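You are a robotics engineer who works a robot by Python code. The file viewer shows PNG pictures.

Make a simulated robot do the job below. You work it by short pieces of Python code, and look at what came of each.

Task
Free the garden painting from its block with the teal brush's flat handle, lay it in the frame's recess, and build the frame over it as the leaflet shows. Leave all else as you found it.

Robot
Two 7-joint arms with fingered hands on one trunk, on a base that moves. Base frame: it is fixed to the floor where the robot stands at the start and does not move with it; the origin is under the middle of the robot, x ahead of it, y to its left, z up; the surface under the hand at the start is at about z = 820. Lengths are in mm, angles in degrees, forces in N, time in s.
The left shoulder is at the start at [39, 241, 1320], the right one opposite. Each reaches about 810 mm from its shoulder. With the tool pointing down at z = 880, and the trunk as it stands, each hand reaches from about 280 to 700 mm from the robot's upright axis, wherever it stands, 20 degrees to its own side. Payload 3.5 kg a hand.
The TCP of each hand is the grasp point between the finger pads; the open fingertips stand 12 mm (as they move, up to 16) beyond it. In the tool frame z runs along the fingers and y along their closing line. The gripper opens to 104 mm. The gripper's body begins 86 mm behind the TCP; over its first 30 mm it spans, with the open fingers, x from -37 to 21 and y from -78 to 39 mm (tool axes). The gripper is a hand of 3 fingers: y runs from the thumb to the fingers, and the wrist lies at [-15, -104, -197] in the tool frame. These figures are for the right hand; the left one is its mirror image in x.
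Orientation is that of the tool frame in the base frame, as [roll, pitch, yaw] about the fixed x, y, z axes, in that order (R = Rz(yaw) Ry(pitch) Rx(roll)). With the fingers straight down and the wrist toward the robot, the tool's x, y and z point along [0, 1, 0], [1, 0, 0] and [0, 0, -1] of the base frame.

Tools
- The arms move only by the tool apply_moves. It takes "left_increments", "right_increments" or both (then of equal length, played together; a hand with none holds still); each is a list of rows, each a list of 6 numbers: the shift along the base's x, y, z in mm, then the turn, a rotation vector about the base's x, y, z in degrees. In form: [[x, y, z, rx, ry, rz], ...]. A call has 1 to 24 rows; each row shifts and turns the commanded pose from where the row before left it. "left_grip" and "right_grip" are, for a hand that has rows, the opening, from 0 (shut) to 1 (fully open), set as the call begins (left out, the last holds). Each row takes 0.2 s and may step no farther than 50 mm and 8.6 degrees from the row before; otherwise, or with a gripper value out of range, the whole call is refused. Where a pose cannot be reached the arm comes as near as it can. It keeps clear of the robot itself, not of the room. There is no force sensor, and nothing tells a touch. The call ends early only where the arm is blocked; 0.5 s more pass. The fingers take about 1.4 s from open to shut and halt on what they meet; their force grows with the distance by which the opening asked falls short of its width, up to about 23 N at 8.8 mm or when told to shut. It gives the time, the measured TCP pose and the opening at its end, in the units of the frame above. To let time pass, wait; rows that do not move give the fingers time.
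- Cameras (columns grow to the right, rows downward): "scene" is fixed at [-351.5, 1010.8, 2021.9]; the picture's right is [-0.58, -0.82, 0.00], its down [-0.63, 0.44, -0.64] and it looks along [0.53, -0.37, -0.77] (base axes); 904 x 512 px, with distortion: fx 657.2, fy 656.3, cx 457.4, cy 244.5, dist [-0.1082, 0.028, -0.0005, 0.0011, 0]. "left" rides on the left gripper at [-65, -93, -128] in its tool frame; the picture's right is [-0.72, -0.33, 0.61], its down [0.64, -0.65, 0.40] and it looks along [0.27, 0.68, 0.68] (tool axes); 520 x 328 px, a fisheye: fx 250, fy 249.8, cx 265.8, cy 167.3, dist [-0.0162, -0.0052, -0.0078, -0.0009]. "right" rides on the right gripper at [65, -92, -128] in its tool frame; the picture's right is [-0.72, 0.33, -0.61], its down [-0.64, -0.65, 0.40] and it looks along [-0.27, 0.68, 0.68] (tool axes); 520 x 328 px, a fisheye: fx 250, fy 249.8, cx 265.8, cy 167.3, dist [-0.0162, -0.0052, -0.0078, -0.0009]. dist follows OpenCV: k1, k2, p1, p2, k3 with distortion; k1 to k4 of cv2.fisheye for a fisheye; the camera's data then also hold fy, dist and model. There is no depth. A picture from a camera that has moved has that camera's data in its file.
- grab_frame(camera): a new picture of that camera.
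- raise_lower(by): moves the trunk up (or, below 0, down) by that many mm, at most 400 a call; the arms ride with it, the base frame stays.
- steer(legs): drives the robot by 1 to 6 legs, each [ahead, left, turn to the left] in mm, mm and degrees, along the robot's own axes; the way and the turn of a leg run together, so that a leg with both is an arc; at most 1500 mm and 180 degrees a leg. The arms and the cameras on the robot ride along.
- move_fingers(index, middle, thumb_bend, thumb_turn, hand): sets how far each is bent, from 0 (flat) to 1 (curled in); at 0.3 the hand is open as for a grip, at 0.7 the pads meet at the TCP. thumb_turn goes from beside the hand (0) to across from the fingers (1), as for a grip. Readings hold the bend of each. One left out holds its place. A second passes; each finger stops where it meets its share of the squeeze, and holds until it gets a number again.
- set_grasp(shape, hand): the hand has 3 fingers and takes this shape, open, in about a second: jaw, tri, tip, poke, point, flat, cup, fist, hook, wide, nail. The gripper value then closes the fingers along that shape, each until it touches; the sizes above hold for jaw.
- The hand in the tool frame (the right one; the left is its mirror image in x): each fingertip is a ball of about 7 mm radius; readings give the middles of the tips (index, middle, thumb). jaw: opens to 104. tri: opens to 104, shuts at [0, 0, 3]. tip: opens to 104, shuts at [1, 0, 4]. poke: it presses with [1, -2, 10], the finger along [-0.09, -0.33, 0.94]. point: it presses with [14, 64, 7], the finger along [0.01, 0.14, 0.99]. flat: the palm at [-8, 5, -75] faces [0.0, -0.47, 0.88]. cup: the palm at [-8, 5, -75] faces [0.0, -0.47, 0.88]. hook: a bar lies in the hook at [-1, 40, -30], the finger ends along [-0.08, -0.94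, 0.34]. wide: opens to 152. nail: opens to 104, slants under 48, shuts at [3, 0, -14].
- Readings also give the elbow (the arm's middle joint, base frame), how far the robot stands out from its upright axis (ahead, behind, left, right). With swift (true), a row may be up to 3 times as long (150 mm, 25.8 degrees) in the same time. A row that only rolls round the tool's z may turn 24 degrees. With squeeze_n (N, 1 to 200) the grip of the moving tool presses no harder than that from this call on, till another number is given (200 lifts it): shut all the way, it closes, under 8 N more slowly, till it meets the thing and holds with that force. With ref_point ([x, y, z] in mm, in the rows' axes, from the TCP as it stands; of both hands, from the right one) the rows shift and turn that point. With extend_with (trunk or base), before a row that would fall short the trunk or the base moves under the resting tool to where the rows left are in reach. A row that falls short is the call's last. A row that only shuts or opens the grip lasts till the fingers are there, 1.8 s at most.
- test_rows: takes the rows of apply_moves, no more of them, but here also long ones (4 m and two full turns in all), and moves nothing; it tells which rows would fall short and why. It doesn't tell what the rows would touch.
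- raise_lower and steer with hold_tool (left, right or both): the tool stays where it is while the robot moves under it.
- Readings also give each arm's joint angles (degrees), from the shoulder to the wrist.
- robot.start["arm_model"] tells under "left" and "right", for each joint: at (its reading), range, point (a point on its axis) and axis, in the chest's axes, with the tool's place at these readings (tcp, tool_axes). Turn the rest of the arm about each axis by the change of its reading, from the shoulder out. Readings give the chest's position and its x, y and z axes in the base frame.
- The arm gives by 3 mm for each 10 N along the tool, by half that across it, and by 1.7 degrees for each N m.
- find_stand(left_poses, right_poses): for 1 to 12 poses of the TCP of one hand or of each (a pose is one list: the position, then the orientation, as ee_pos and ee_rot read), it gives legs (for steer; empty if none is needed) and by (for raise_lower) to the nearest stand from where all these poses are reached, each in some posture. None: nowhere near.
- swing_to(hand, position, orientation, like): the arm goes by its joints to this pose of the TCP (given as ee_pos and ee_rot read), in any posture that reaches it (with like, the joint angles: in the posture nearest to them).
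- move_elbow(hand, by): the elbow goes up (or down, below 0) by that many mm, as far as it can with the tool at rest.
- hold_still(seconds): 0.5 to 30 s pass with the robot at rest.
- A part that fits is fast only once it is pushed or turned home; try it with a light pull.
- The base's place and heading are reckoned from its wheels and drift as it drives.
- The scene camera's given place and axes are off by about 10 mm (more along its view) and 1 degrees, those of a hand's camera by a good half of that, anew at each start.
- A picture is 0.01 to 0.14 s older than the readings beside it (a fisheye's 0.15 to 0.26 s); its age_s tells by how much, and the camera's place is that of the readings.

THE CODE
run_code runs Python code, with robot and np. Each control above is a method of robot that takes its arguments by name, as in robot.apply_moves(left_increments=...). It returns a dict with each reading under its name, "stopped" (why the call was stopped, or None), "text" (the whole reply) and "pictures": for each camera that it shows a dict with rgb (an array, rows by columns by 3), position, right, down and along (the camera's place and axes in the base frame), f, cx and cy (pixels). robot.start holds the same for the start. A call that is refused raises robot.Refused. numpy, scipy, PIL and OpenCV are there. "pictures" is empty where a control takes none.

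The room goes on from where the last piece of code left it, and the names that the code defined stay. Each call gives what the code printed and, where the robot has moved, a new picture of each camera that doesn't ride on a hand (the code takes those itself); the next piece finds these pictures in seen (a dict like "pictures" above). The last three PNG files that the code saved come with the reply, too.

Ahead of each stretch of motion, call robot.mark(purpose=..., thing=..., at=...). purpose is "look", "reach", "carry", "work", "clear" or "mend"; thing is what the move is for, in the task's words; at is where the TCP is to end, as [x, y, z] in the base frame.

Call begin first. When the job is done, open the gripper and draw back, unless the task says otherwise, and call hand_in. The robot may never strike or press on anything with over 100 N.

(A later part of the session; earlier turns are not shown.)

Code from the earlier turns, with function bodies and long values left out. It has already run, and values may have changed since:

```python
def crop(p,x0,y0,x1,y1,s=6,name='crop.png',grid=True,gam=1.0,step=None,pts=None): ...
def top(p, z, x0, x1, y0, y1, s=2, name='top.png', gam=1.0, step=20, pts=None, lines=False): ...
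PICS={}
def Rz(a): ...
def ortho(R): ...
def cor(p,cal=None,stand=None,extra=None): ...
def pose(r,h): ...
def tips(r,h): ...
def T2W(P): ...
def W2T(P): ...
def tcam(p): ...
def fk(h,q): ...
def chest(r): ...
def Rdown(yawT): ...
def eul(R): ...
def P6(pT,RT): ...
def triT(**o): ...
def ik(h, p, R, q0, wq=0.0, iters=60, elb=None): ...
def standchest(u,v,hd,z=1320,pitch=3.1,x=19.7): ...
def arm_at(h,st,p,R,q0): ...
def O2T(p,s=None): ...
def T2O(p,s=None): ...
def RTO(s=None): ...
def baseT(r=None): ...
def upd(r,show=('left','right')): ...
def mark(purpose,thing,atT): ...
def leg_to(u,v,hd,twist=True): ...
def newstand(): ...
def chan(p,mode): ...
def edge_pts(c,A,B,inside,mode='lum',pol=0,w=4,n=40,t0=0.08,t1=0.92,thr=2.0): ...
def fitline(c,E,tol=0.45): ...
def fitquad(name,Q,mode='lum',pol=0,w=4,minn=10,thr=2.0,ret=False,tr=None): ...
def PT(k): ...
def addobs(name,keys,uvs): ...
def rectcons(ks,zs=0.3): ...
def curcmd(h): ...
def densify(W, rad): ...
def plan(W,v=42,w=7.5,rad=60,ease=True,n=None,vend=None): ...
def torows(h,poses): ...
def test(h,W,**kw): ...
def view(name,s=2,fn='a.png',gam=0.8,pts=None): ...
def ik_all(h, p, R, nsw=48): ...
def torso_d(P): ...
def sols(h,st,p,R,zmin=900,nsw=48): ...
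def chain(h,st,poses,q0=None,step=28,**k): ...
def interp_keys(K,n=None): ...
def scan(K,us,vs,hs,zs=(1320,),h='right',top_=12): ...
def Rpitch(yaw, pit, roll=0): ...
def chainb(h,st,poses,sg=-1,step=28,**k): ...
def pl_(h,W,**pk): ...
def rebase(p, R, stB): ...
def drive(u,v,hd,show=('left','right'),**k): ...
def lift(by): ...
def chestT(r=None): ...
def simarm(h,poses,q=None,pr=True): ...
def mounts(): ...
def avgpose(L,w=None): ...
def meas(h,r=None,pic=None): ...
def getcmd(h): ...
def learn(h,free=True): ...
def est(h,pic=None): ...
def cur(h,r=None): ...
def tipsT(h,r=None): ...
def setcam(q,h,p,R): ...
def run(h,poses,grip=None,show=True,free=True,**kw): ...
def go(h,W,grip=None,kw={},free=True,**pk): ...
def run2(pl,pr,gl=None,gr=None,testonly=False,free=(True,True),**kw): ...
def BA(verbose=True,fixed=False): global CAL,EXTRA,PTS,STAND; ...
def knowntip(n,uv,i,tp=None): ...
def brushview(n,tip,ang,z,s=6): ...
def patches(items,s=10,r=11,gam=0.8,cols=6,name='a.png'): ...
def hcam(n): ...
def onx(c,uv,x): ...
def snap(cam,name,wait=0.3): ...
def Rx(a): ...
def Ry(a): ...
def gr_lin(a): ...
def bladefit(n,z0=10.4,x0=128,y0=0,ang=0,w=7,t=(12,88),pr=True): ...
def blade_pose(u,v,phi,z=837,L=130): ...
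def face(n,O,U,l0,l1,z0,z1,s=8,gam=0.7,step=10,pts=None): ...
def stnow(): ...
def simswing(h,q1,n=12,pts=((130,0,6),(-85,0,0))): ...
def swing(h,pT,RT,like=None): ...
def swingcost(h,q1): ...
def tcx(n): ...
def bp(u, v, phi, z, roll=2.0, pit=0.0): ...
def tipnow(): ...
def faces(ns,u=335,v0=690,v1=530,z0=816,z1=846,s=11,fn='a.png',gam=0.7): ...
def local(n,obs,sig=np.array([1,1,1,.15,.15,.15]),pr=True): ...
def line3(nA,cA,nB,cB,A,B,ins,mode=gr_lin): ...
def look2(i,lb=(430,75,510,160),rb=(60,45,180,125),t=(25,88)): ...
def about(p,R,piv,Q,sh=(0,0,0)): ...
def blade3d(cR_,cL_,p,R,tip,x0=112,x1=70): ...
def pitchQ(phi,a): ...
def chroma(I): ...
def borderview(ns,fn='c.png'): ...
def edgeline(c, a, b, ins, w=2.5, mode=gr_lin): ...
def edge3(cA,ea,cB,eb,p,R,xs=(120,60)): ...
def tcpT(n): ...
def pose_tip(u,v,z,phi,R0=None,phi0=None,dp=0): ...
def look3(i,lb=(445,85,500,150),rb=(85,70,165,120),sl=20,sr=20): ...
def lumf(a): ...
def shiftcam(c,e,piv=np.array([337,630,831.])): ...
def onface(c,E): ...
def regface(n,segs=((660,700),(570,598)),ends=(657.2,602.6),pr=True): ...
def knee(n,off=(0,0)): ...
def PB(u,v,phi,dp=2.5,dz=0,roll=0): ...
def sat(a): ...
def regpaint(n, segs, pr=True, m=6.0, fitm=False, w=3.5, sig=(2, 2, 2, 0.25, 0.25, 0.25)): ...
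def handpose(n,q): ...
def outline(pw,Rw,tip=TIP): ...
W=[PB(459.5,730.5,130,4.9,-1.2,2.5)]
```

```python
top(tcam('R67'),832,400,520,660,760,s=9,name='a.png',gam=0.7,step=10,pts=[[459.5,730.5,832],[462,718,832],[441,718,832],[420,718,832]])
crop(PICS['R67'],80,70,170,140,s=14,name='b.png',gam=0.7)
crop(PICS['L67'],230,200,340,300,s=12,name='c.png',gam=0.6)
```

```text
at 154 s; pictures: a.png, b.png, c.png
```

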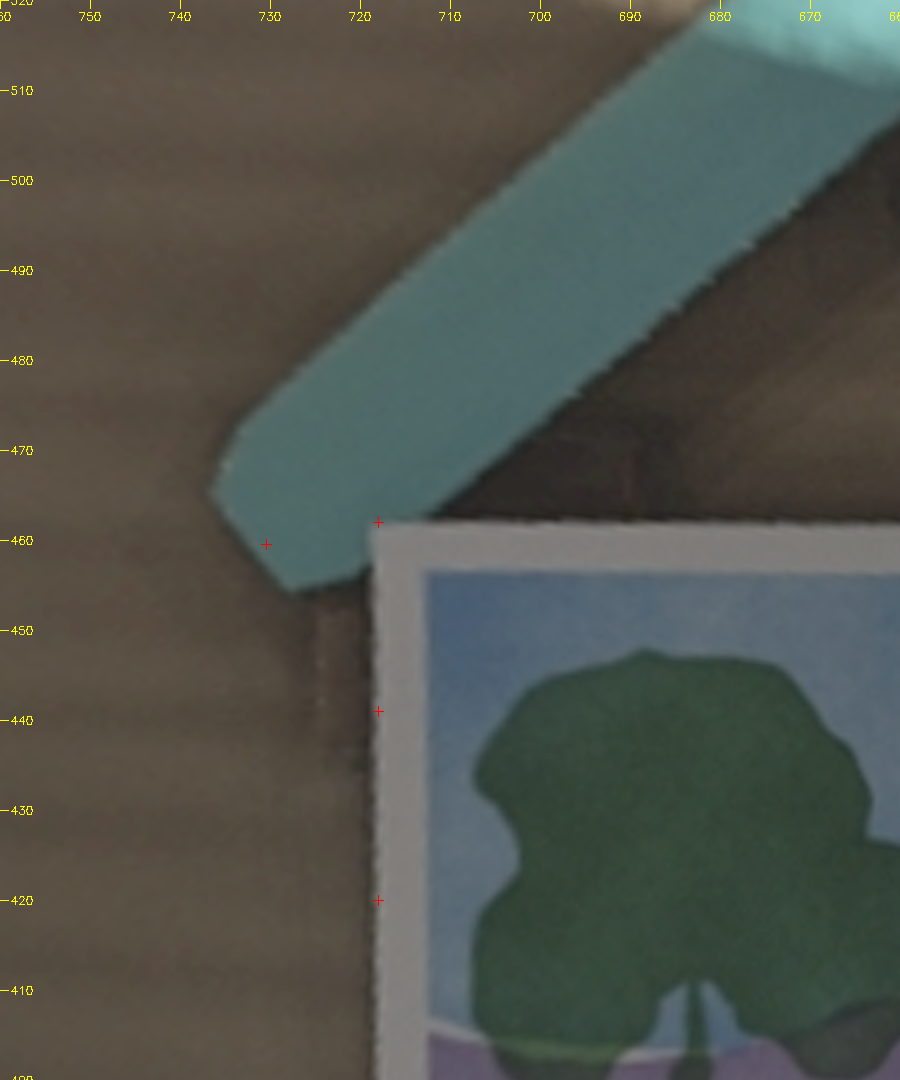

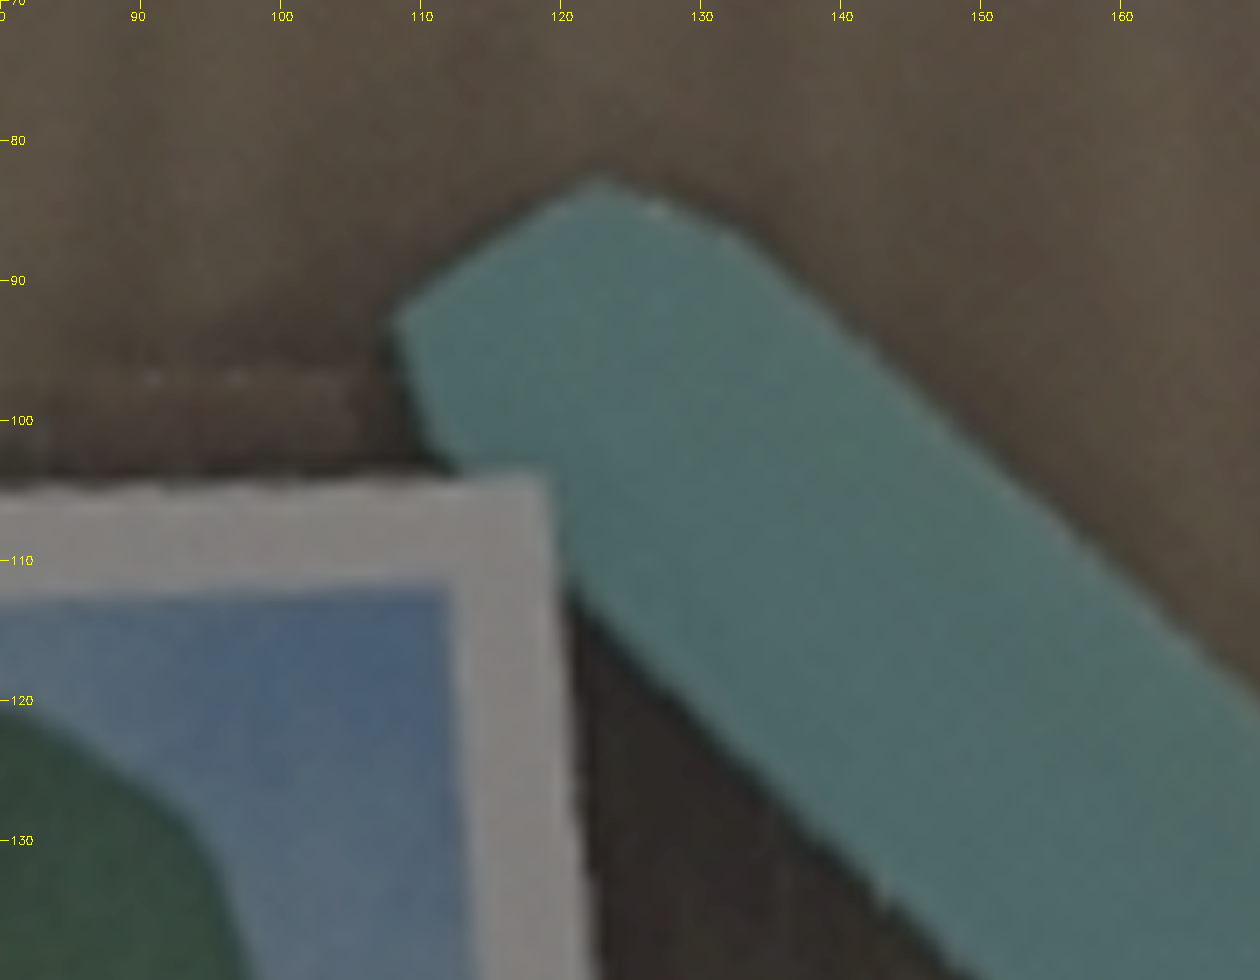

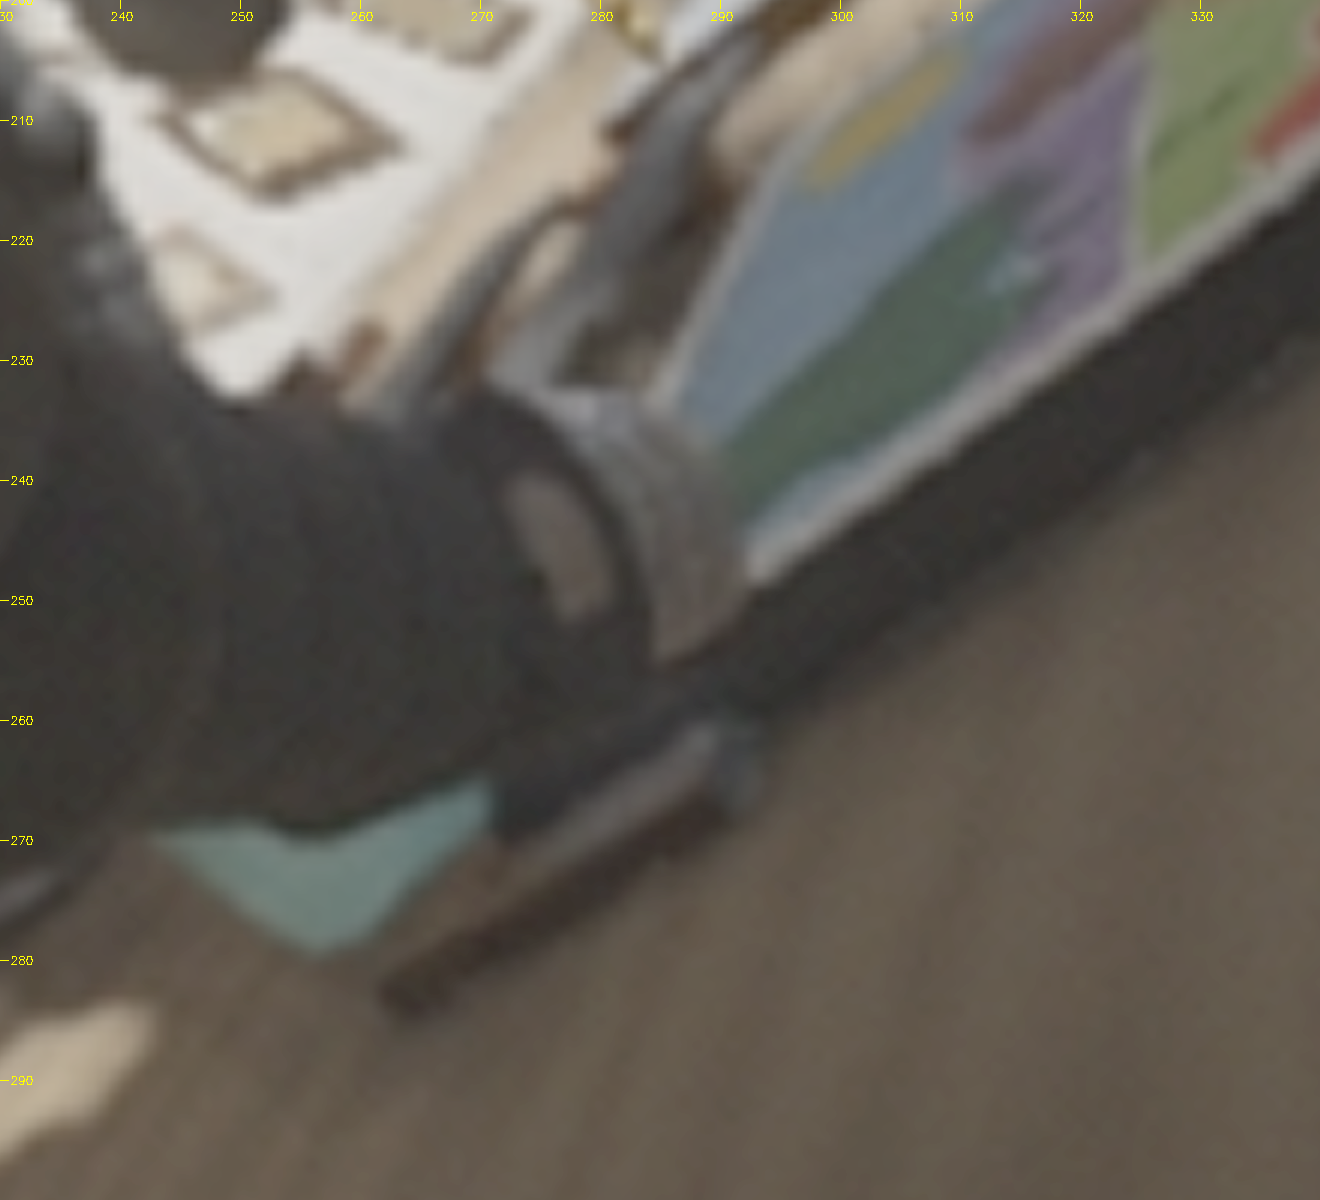

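```python
W=[PB(452,727.5,130.5,4.9,-1.4,-2.5),PB(430,726,133,4.85,-1.5,-2.5)]
mark('work','cut the left edge of the garden painting',W[-1][0])
r=go('right',W,free=False,v=4.0,w=1.6)
snap('right','R68');snap('left','L68')
top(tcam('R68'),832,380,500,660,760,s=9,name='a.png',gam=0.7,step=10,pts=[[430,726,832],[462,718,832],[441,718,832],[420,718,832]])
view('R68',3,'b.png')
crop(PICS['L68'],230,200,340,300,s=12,name='c.png',gam=0.6)
```

```text
right t 156.2 [516.8 631.2 848.1] z [ 0.091  0.021 -0.996] y [0.727 0.681 0.081] w 16.6 elb [ 344.  290. 1104.] q [61, -1, -92, 71, 26, -48, 47]
   err [0.1 1.4 0.6] [ 0.22 -0.1  -0.16]
at 156 s; pictures: scene, a.png, b.png, c.png
```

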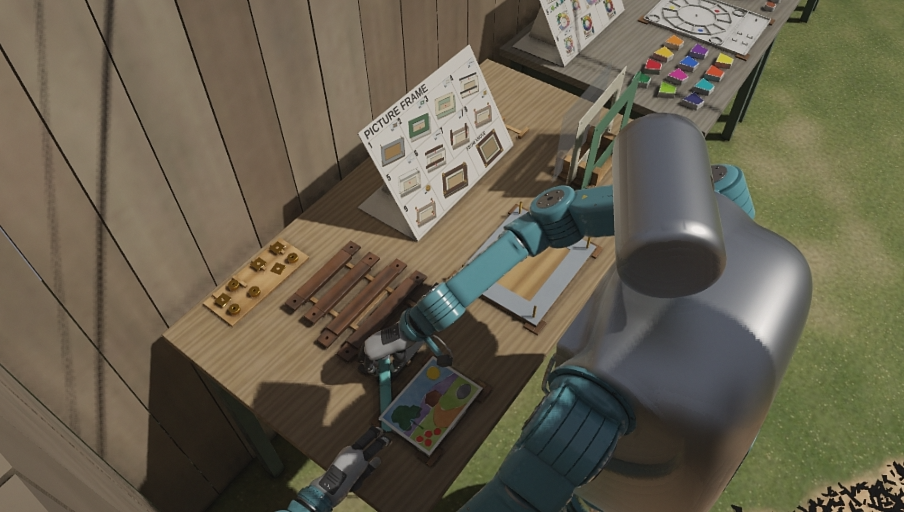

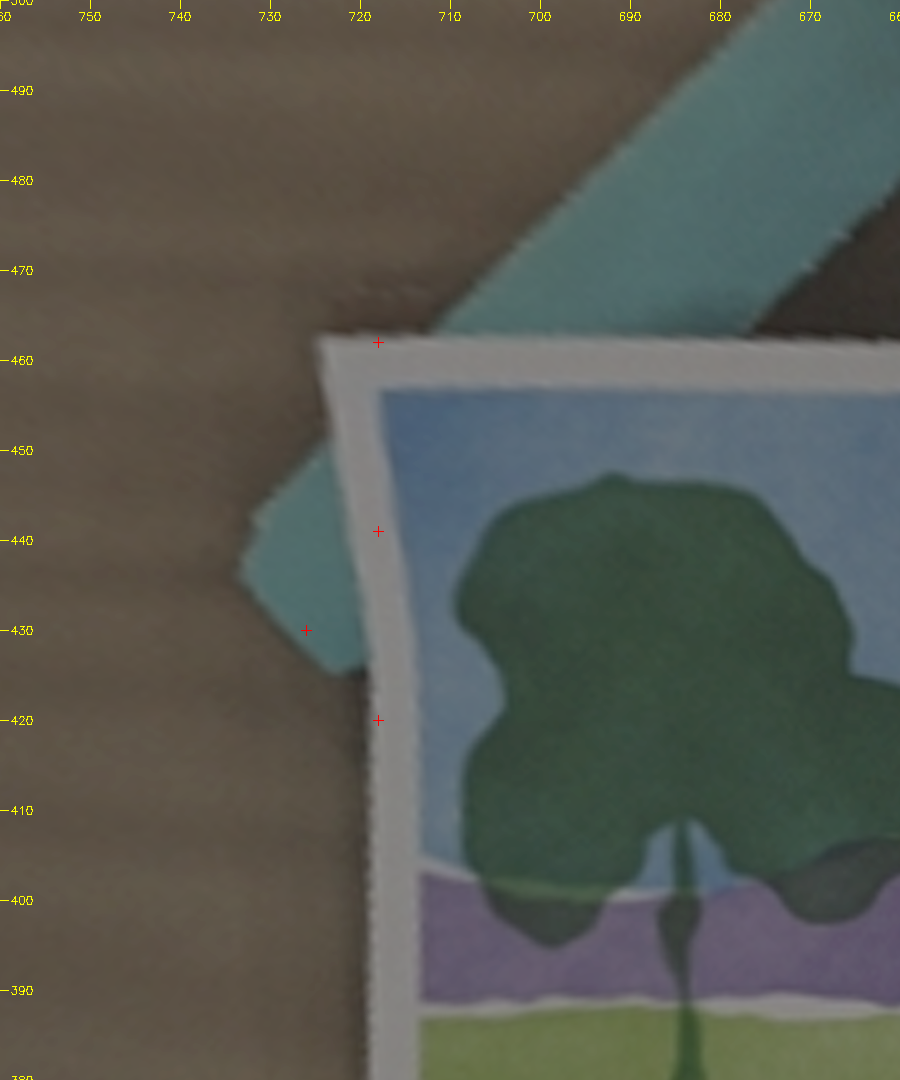

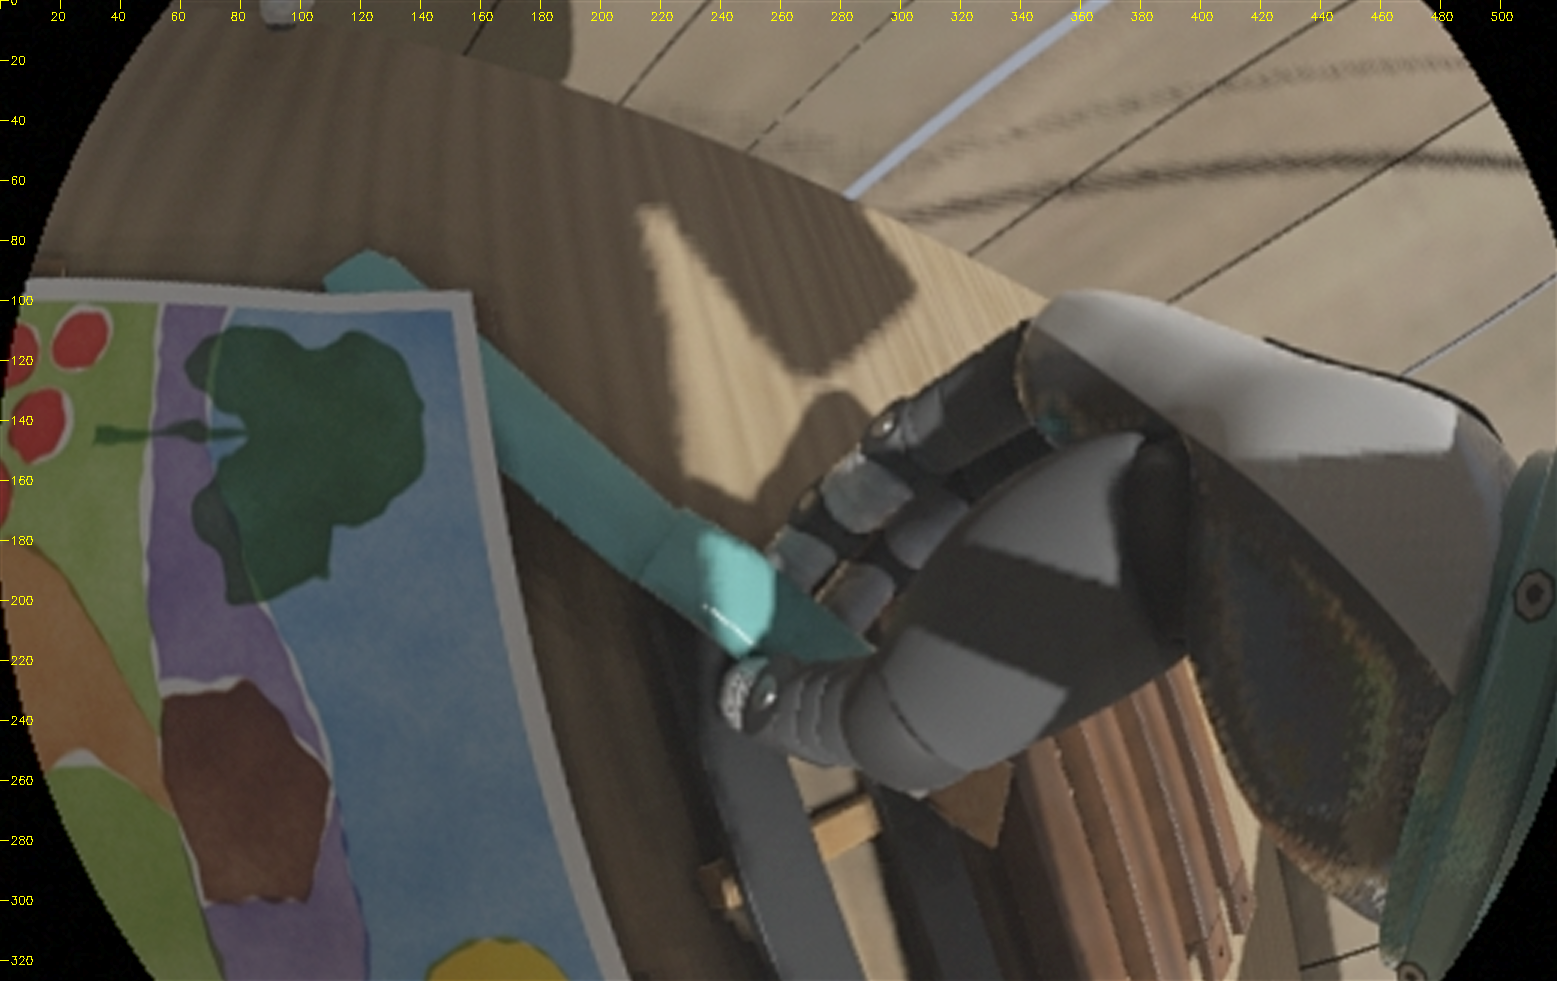

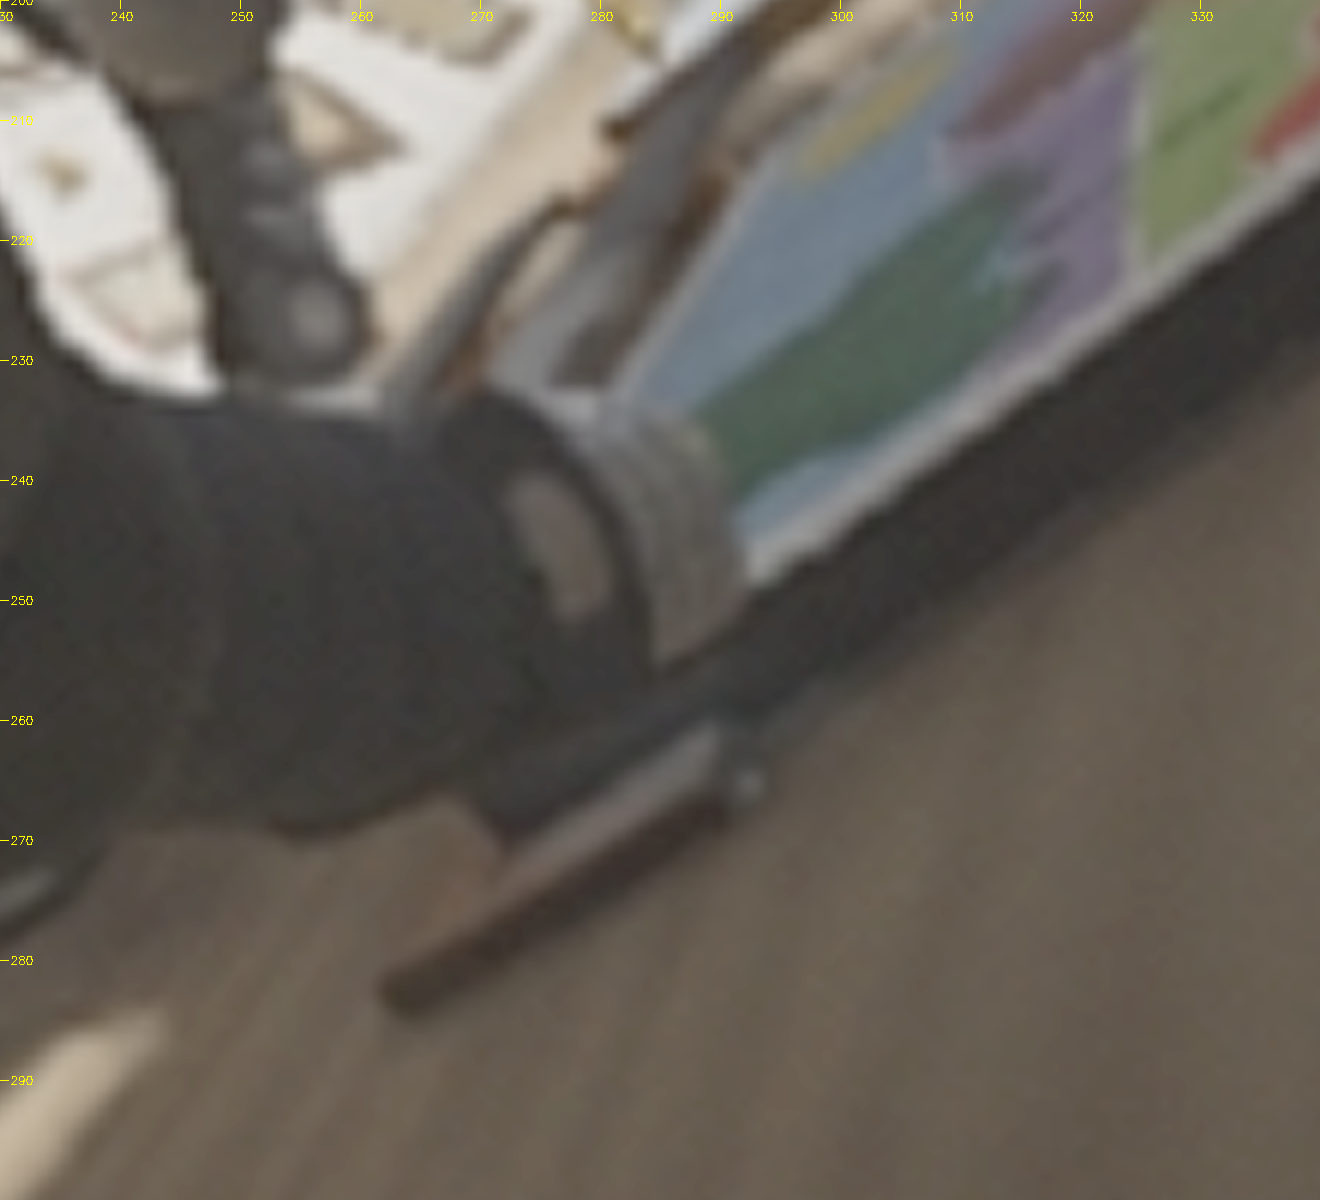

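```python
W=[PB(407,726,136,4.8,-1.5,-2.5)]
mark('work','cut the left edge of the garden painting',W[-1][0])
r=go('right',W,free=False,v=4.0,w=1.6)
snap('right','R69');snap('left','L69');snap('scene','S69')
top(tcam('R69'),832,340,500,640,760,s=8,name='a.png',gam=0.7,step=10,pts=[[407,726,832],[462,718,832],[441,718,832],[420,718,832],[399,718,832]])
view('R69',3,'b.png')
crop(PICS['L69'],230,150,400,300,s=9,name='c.png',gam=0.6)
```

```text
right t 157.7 [498.1 634.6 847.9] z [ 0.085  0.022 -0.996] y [0.69  0.72  0.074] w 16.5 elb [ 343.  283. 1102.] q [60, 0, -92, 74, 26, -48, 46]
   err [-0.6  0.2  0.5] [-0.06  0.18 -0.12]
at 158 s; pictures: scene, a.png, b.png, c.png
```

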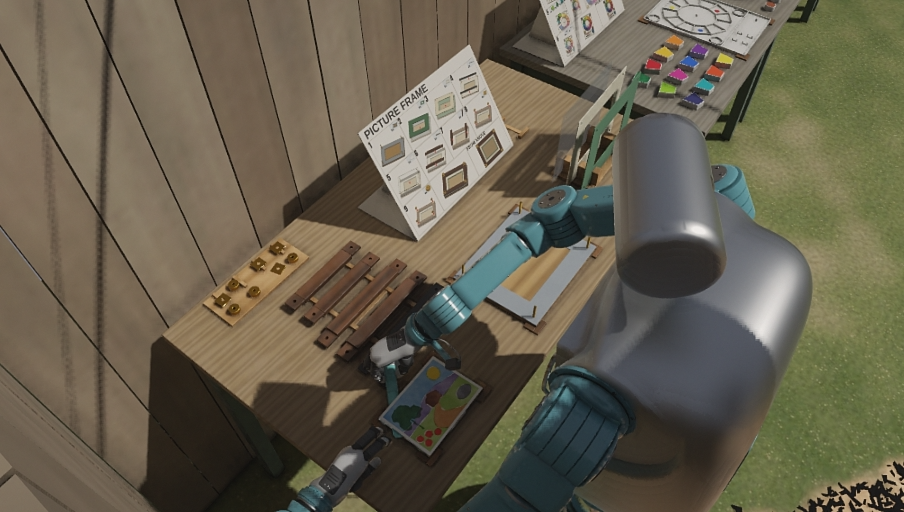

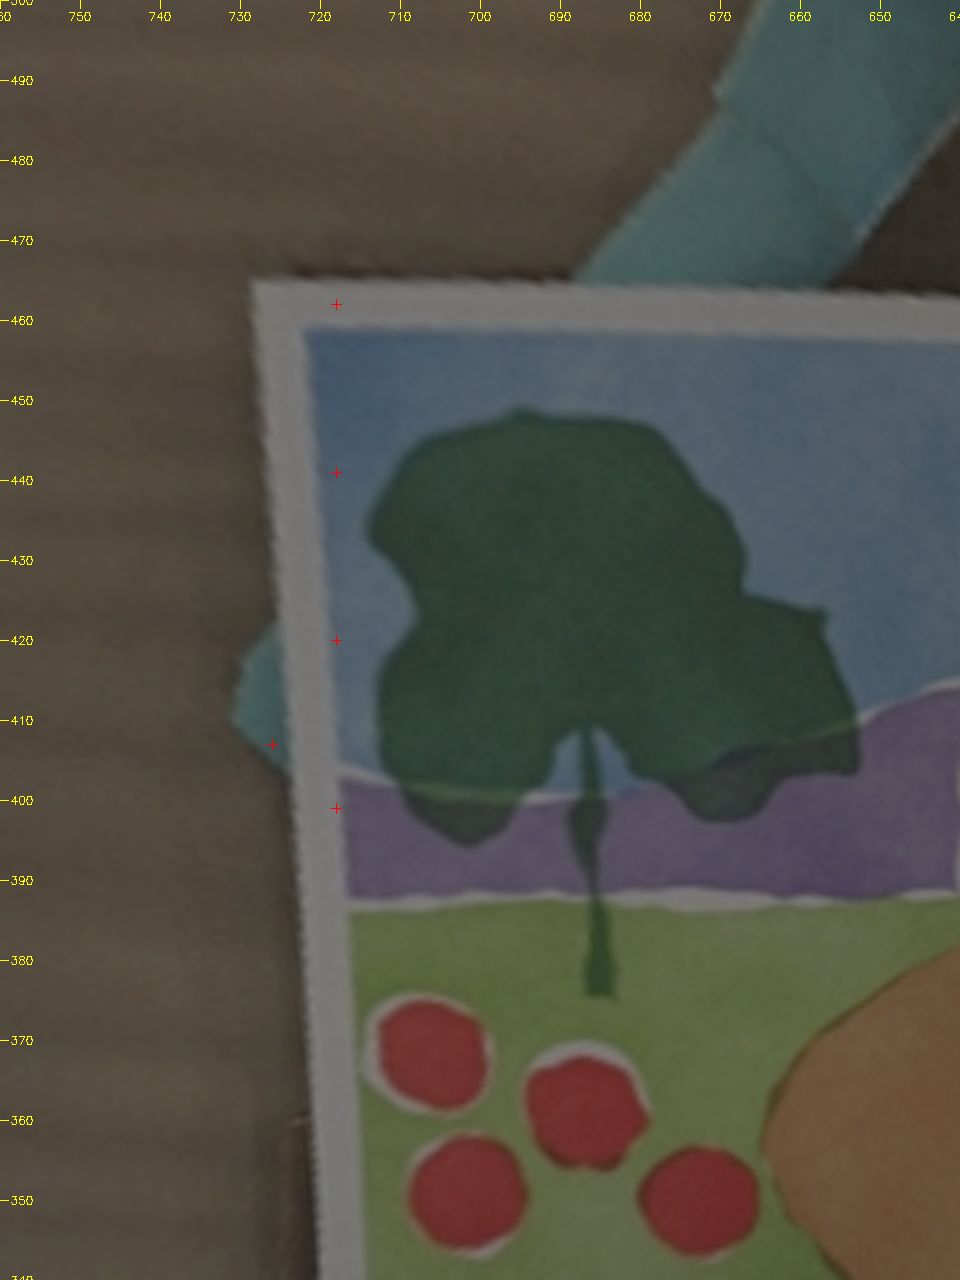

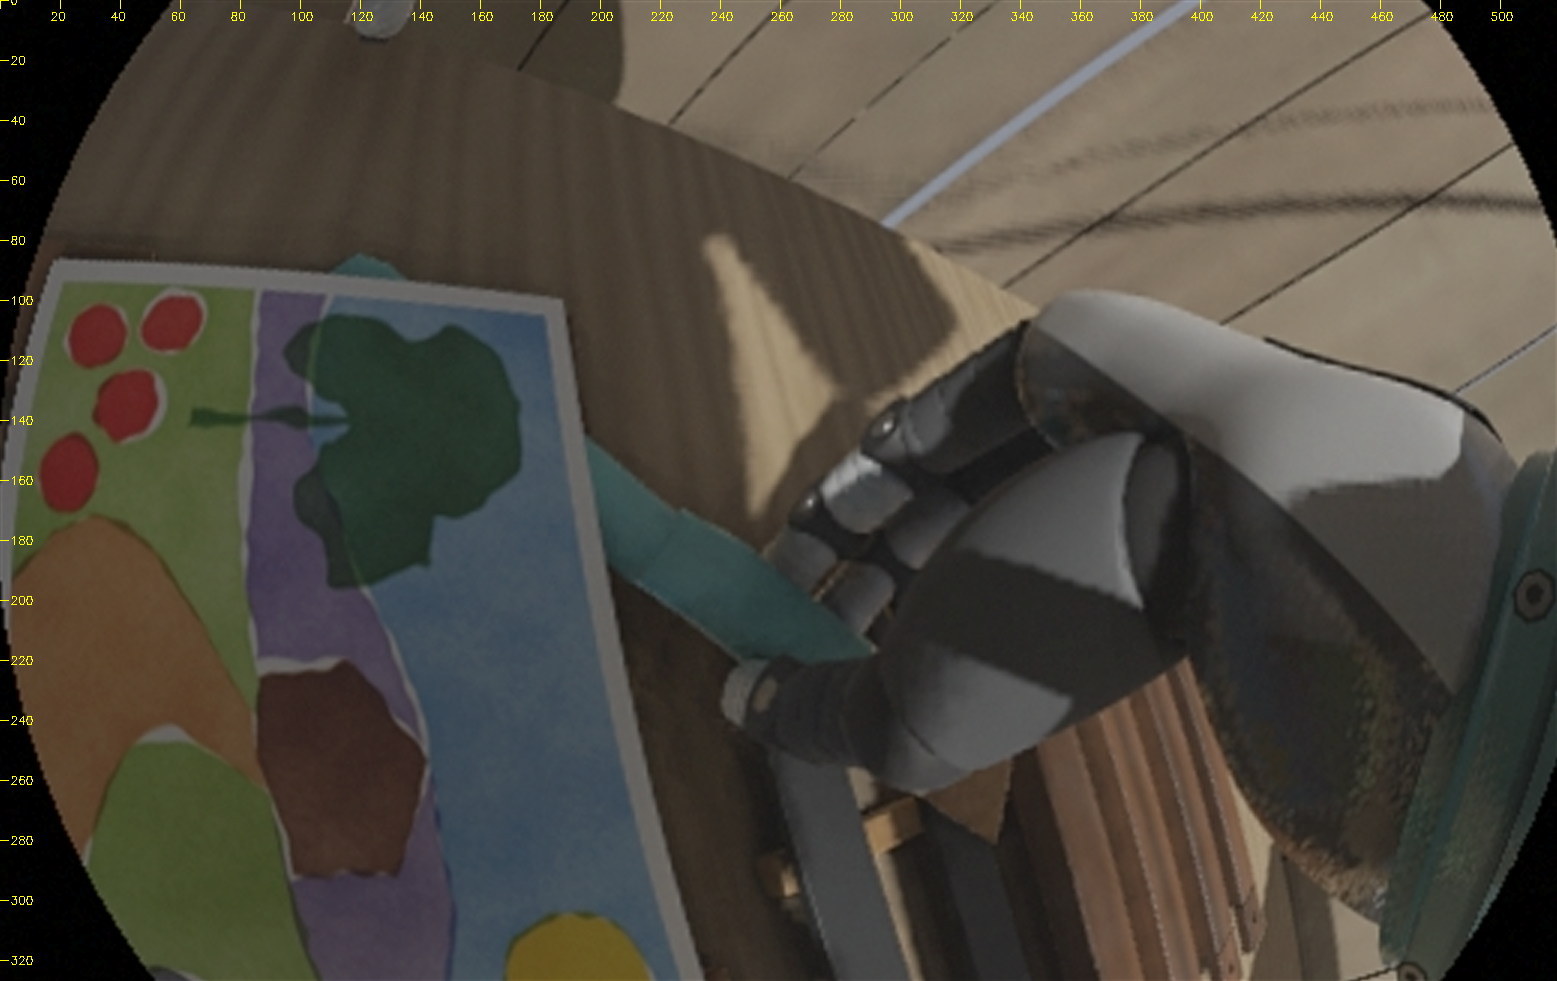

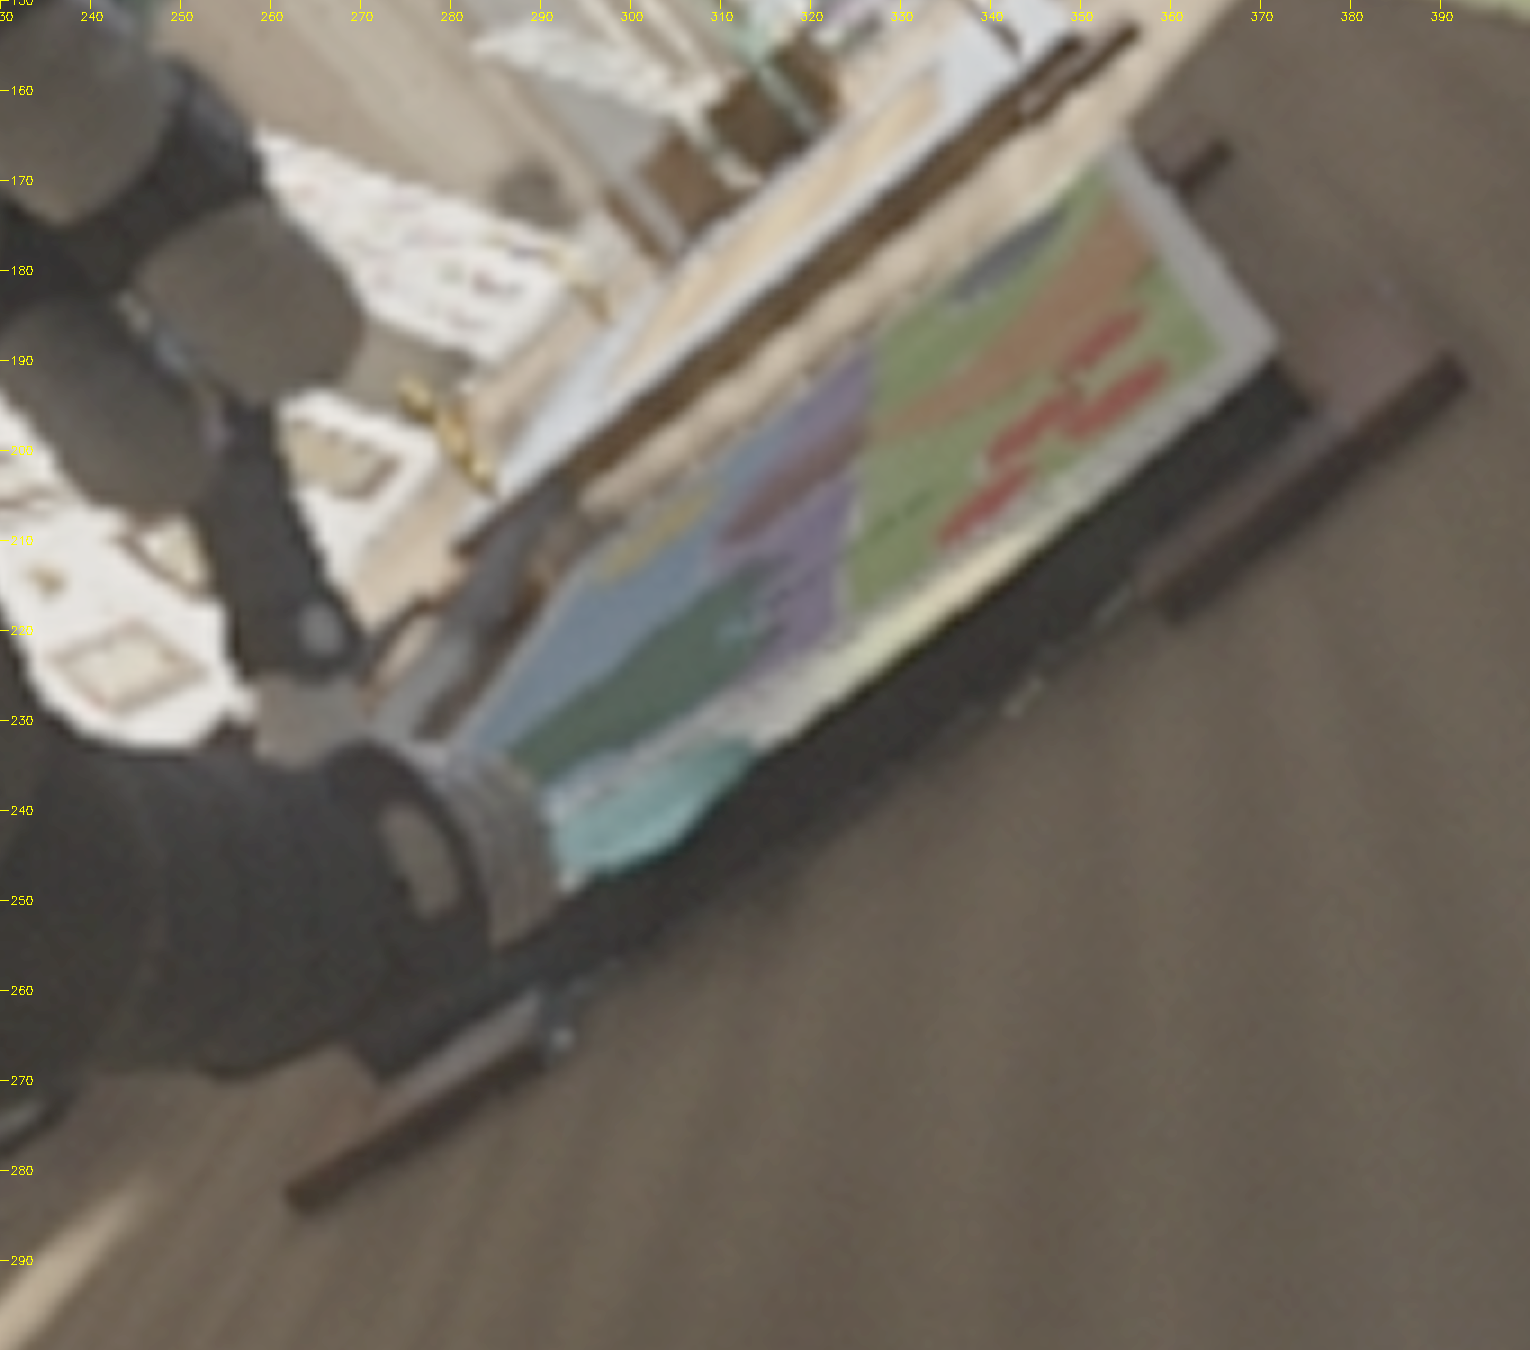

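```python
W=[PB(427,704,136,4.6,0.0,-0.5),PB(427,702,136,-4,30,1.5)]
print(W[0][0],W[1][0])
mark('work','raise the edge of the garden painting with the brush handle',W[-1][0])
r=go('right',W,free=False,v=8,w=2.2,rad=6)
snap('right','R70');snap('left','L70');snap('scene','S70')
view('R70',3,'a.png')
view('L70',3,'b.png')
crop(PICS['S70'],340,320,520,480,s=7,name='c.png',gam=0.7)
```

```text
[518.85688658 612.58754506 848.56087041] [519.81437566 609.98762548 859.05598774]
right t 160.5 [518.2 611.4 859.1] z [-0.07   0.081 -0.994] y [0.694 0.72  0.01 ] w 16.5 elb [ 352.  264. 1118.] q [64, 3, -90, 71, 47, -43, 33]
   err [-1.6  1.5  0.1] [ 0.12 -0.08  0.14]
at 161 s; pictures: scene, a.png, b.png, c.png
```

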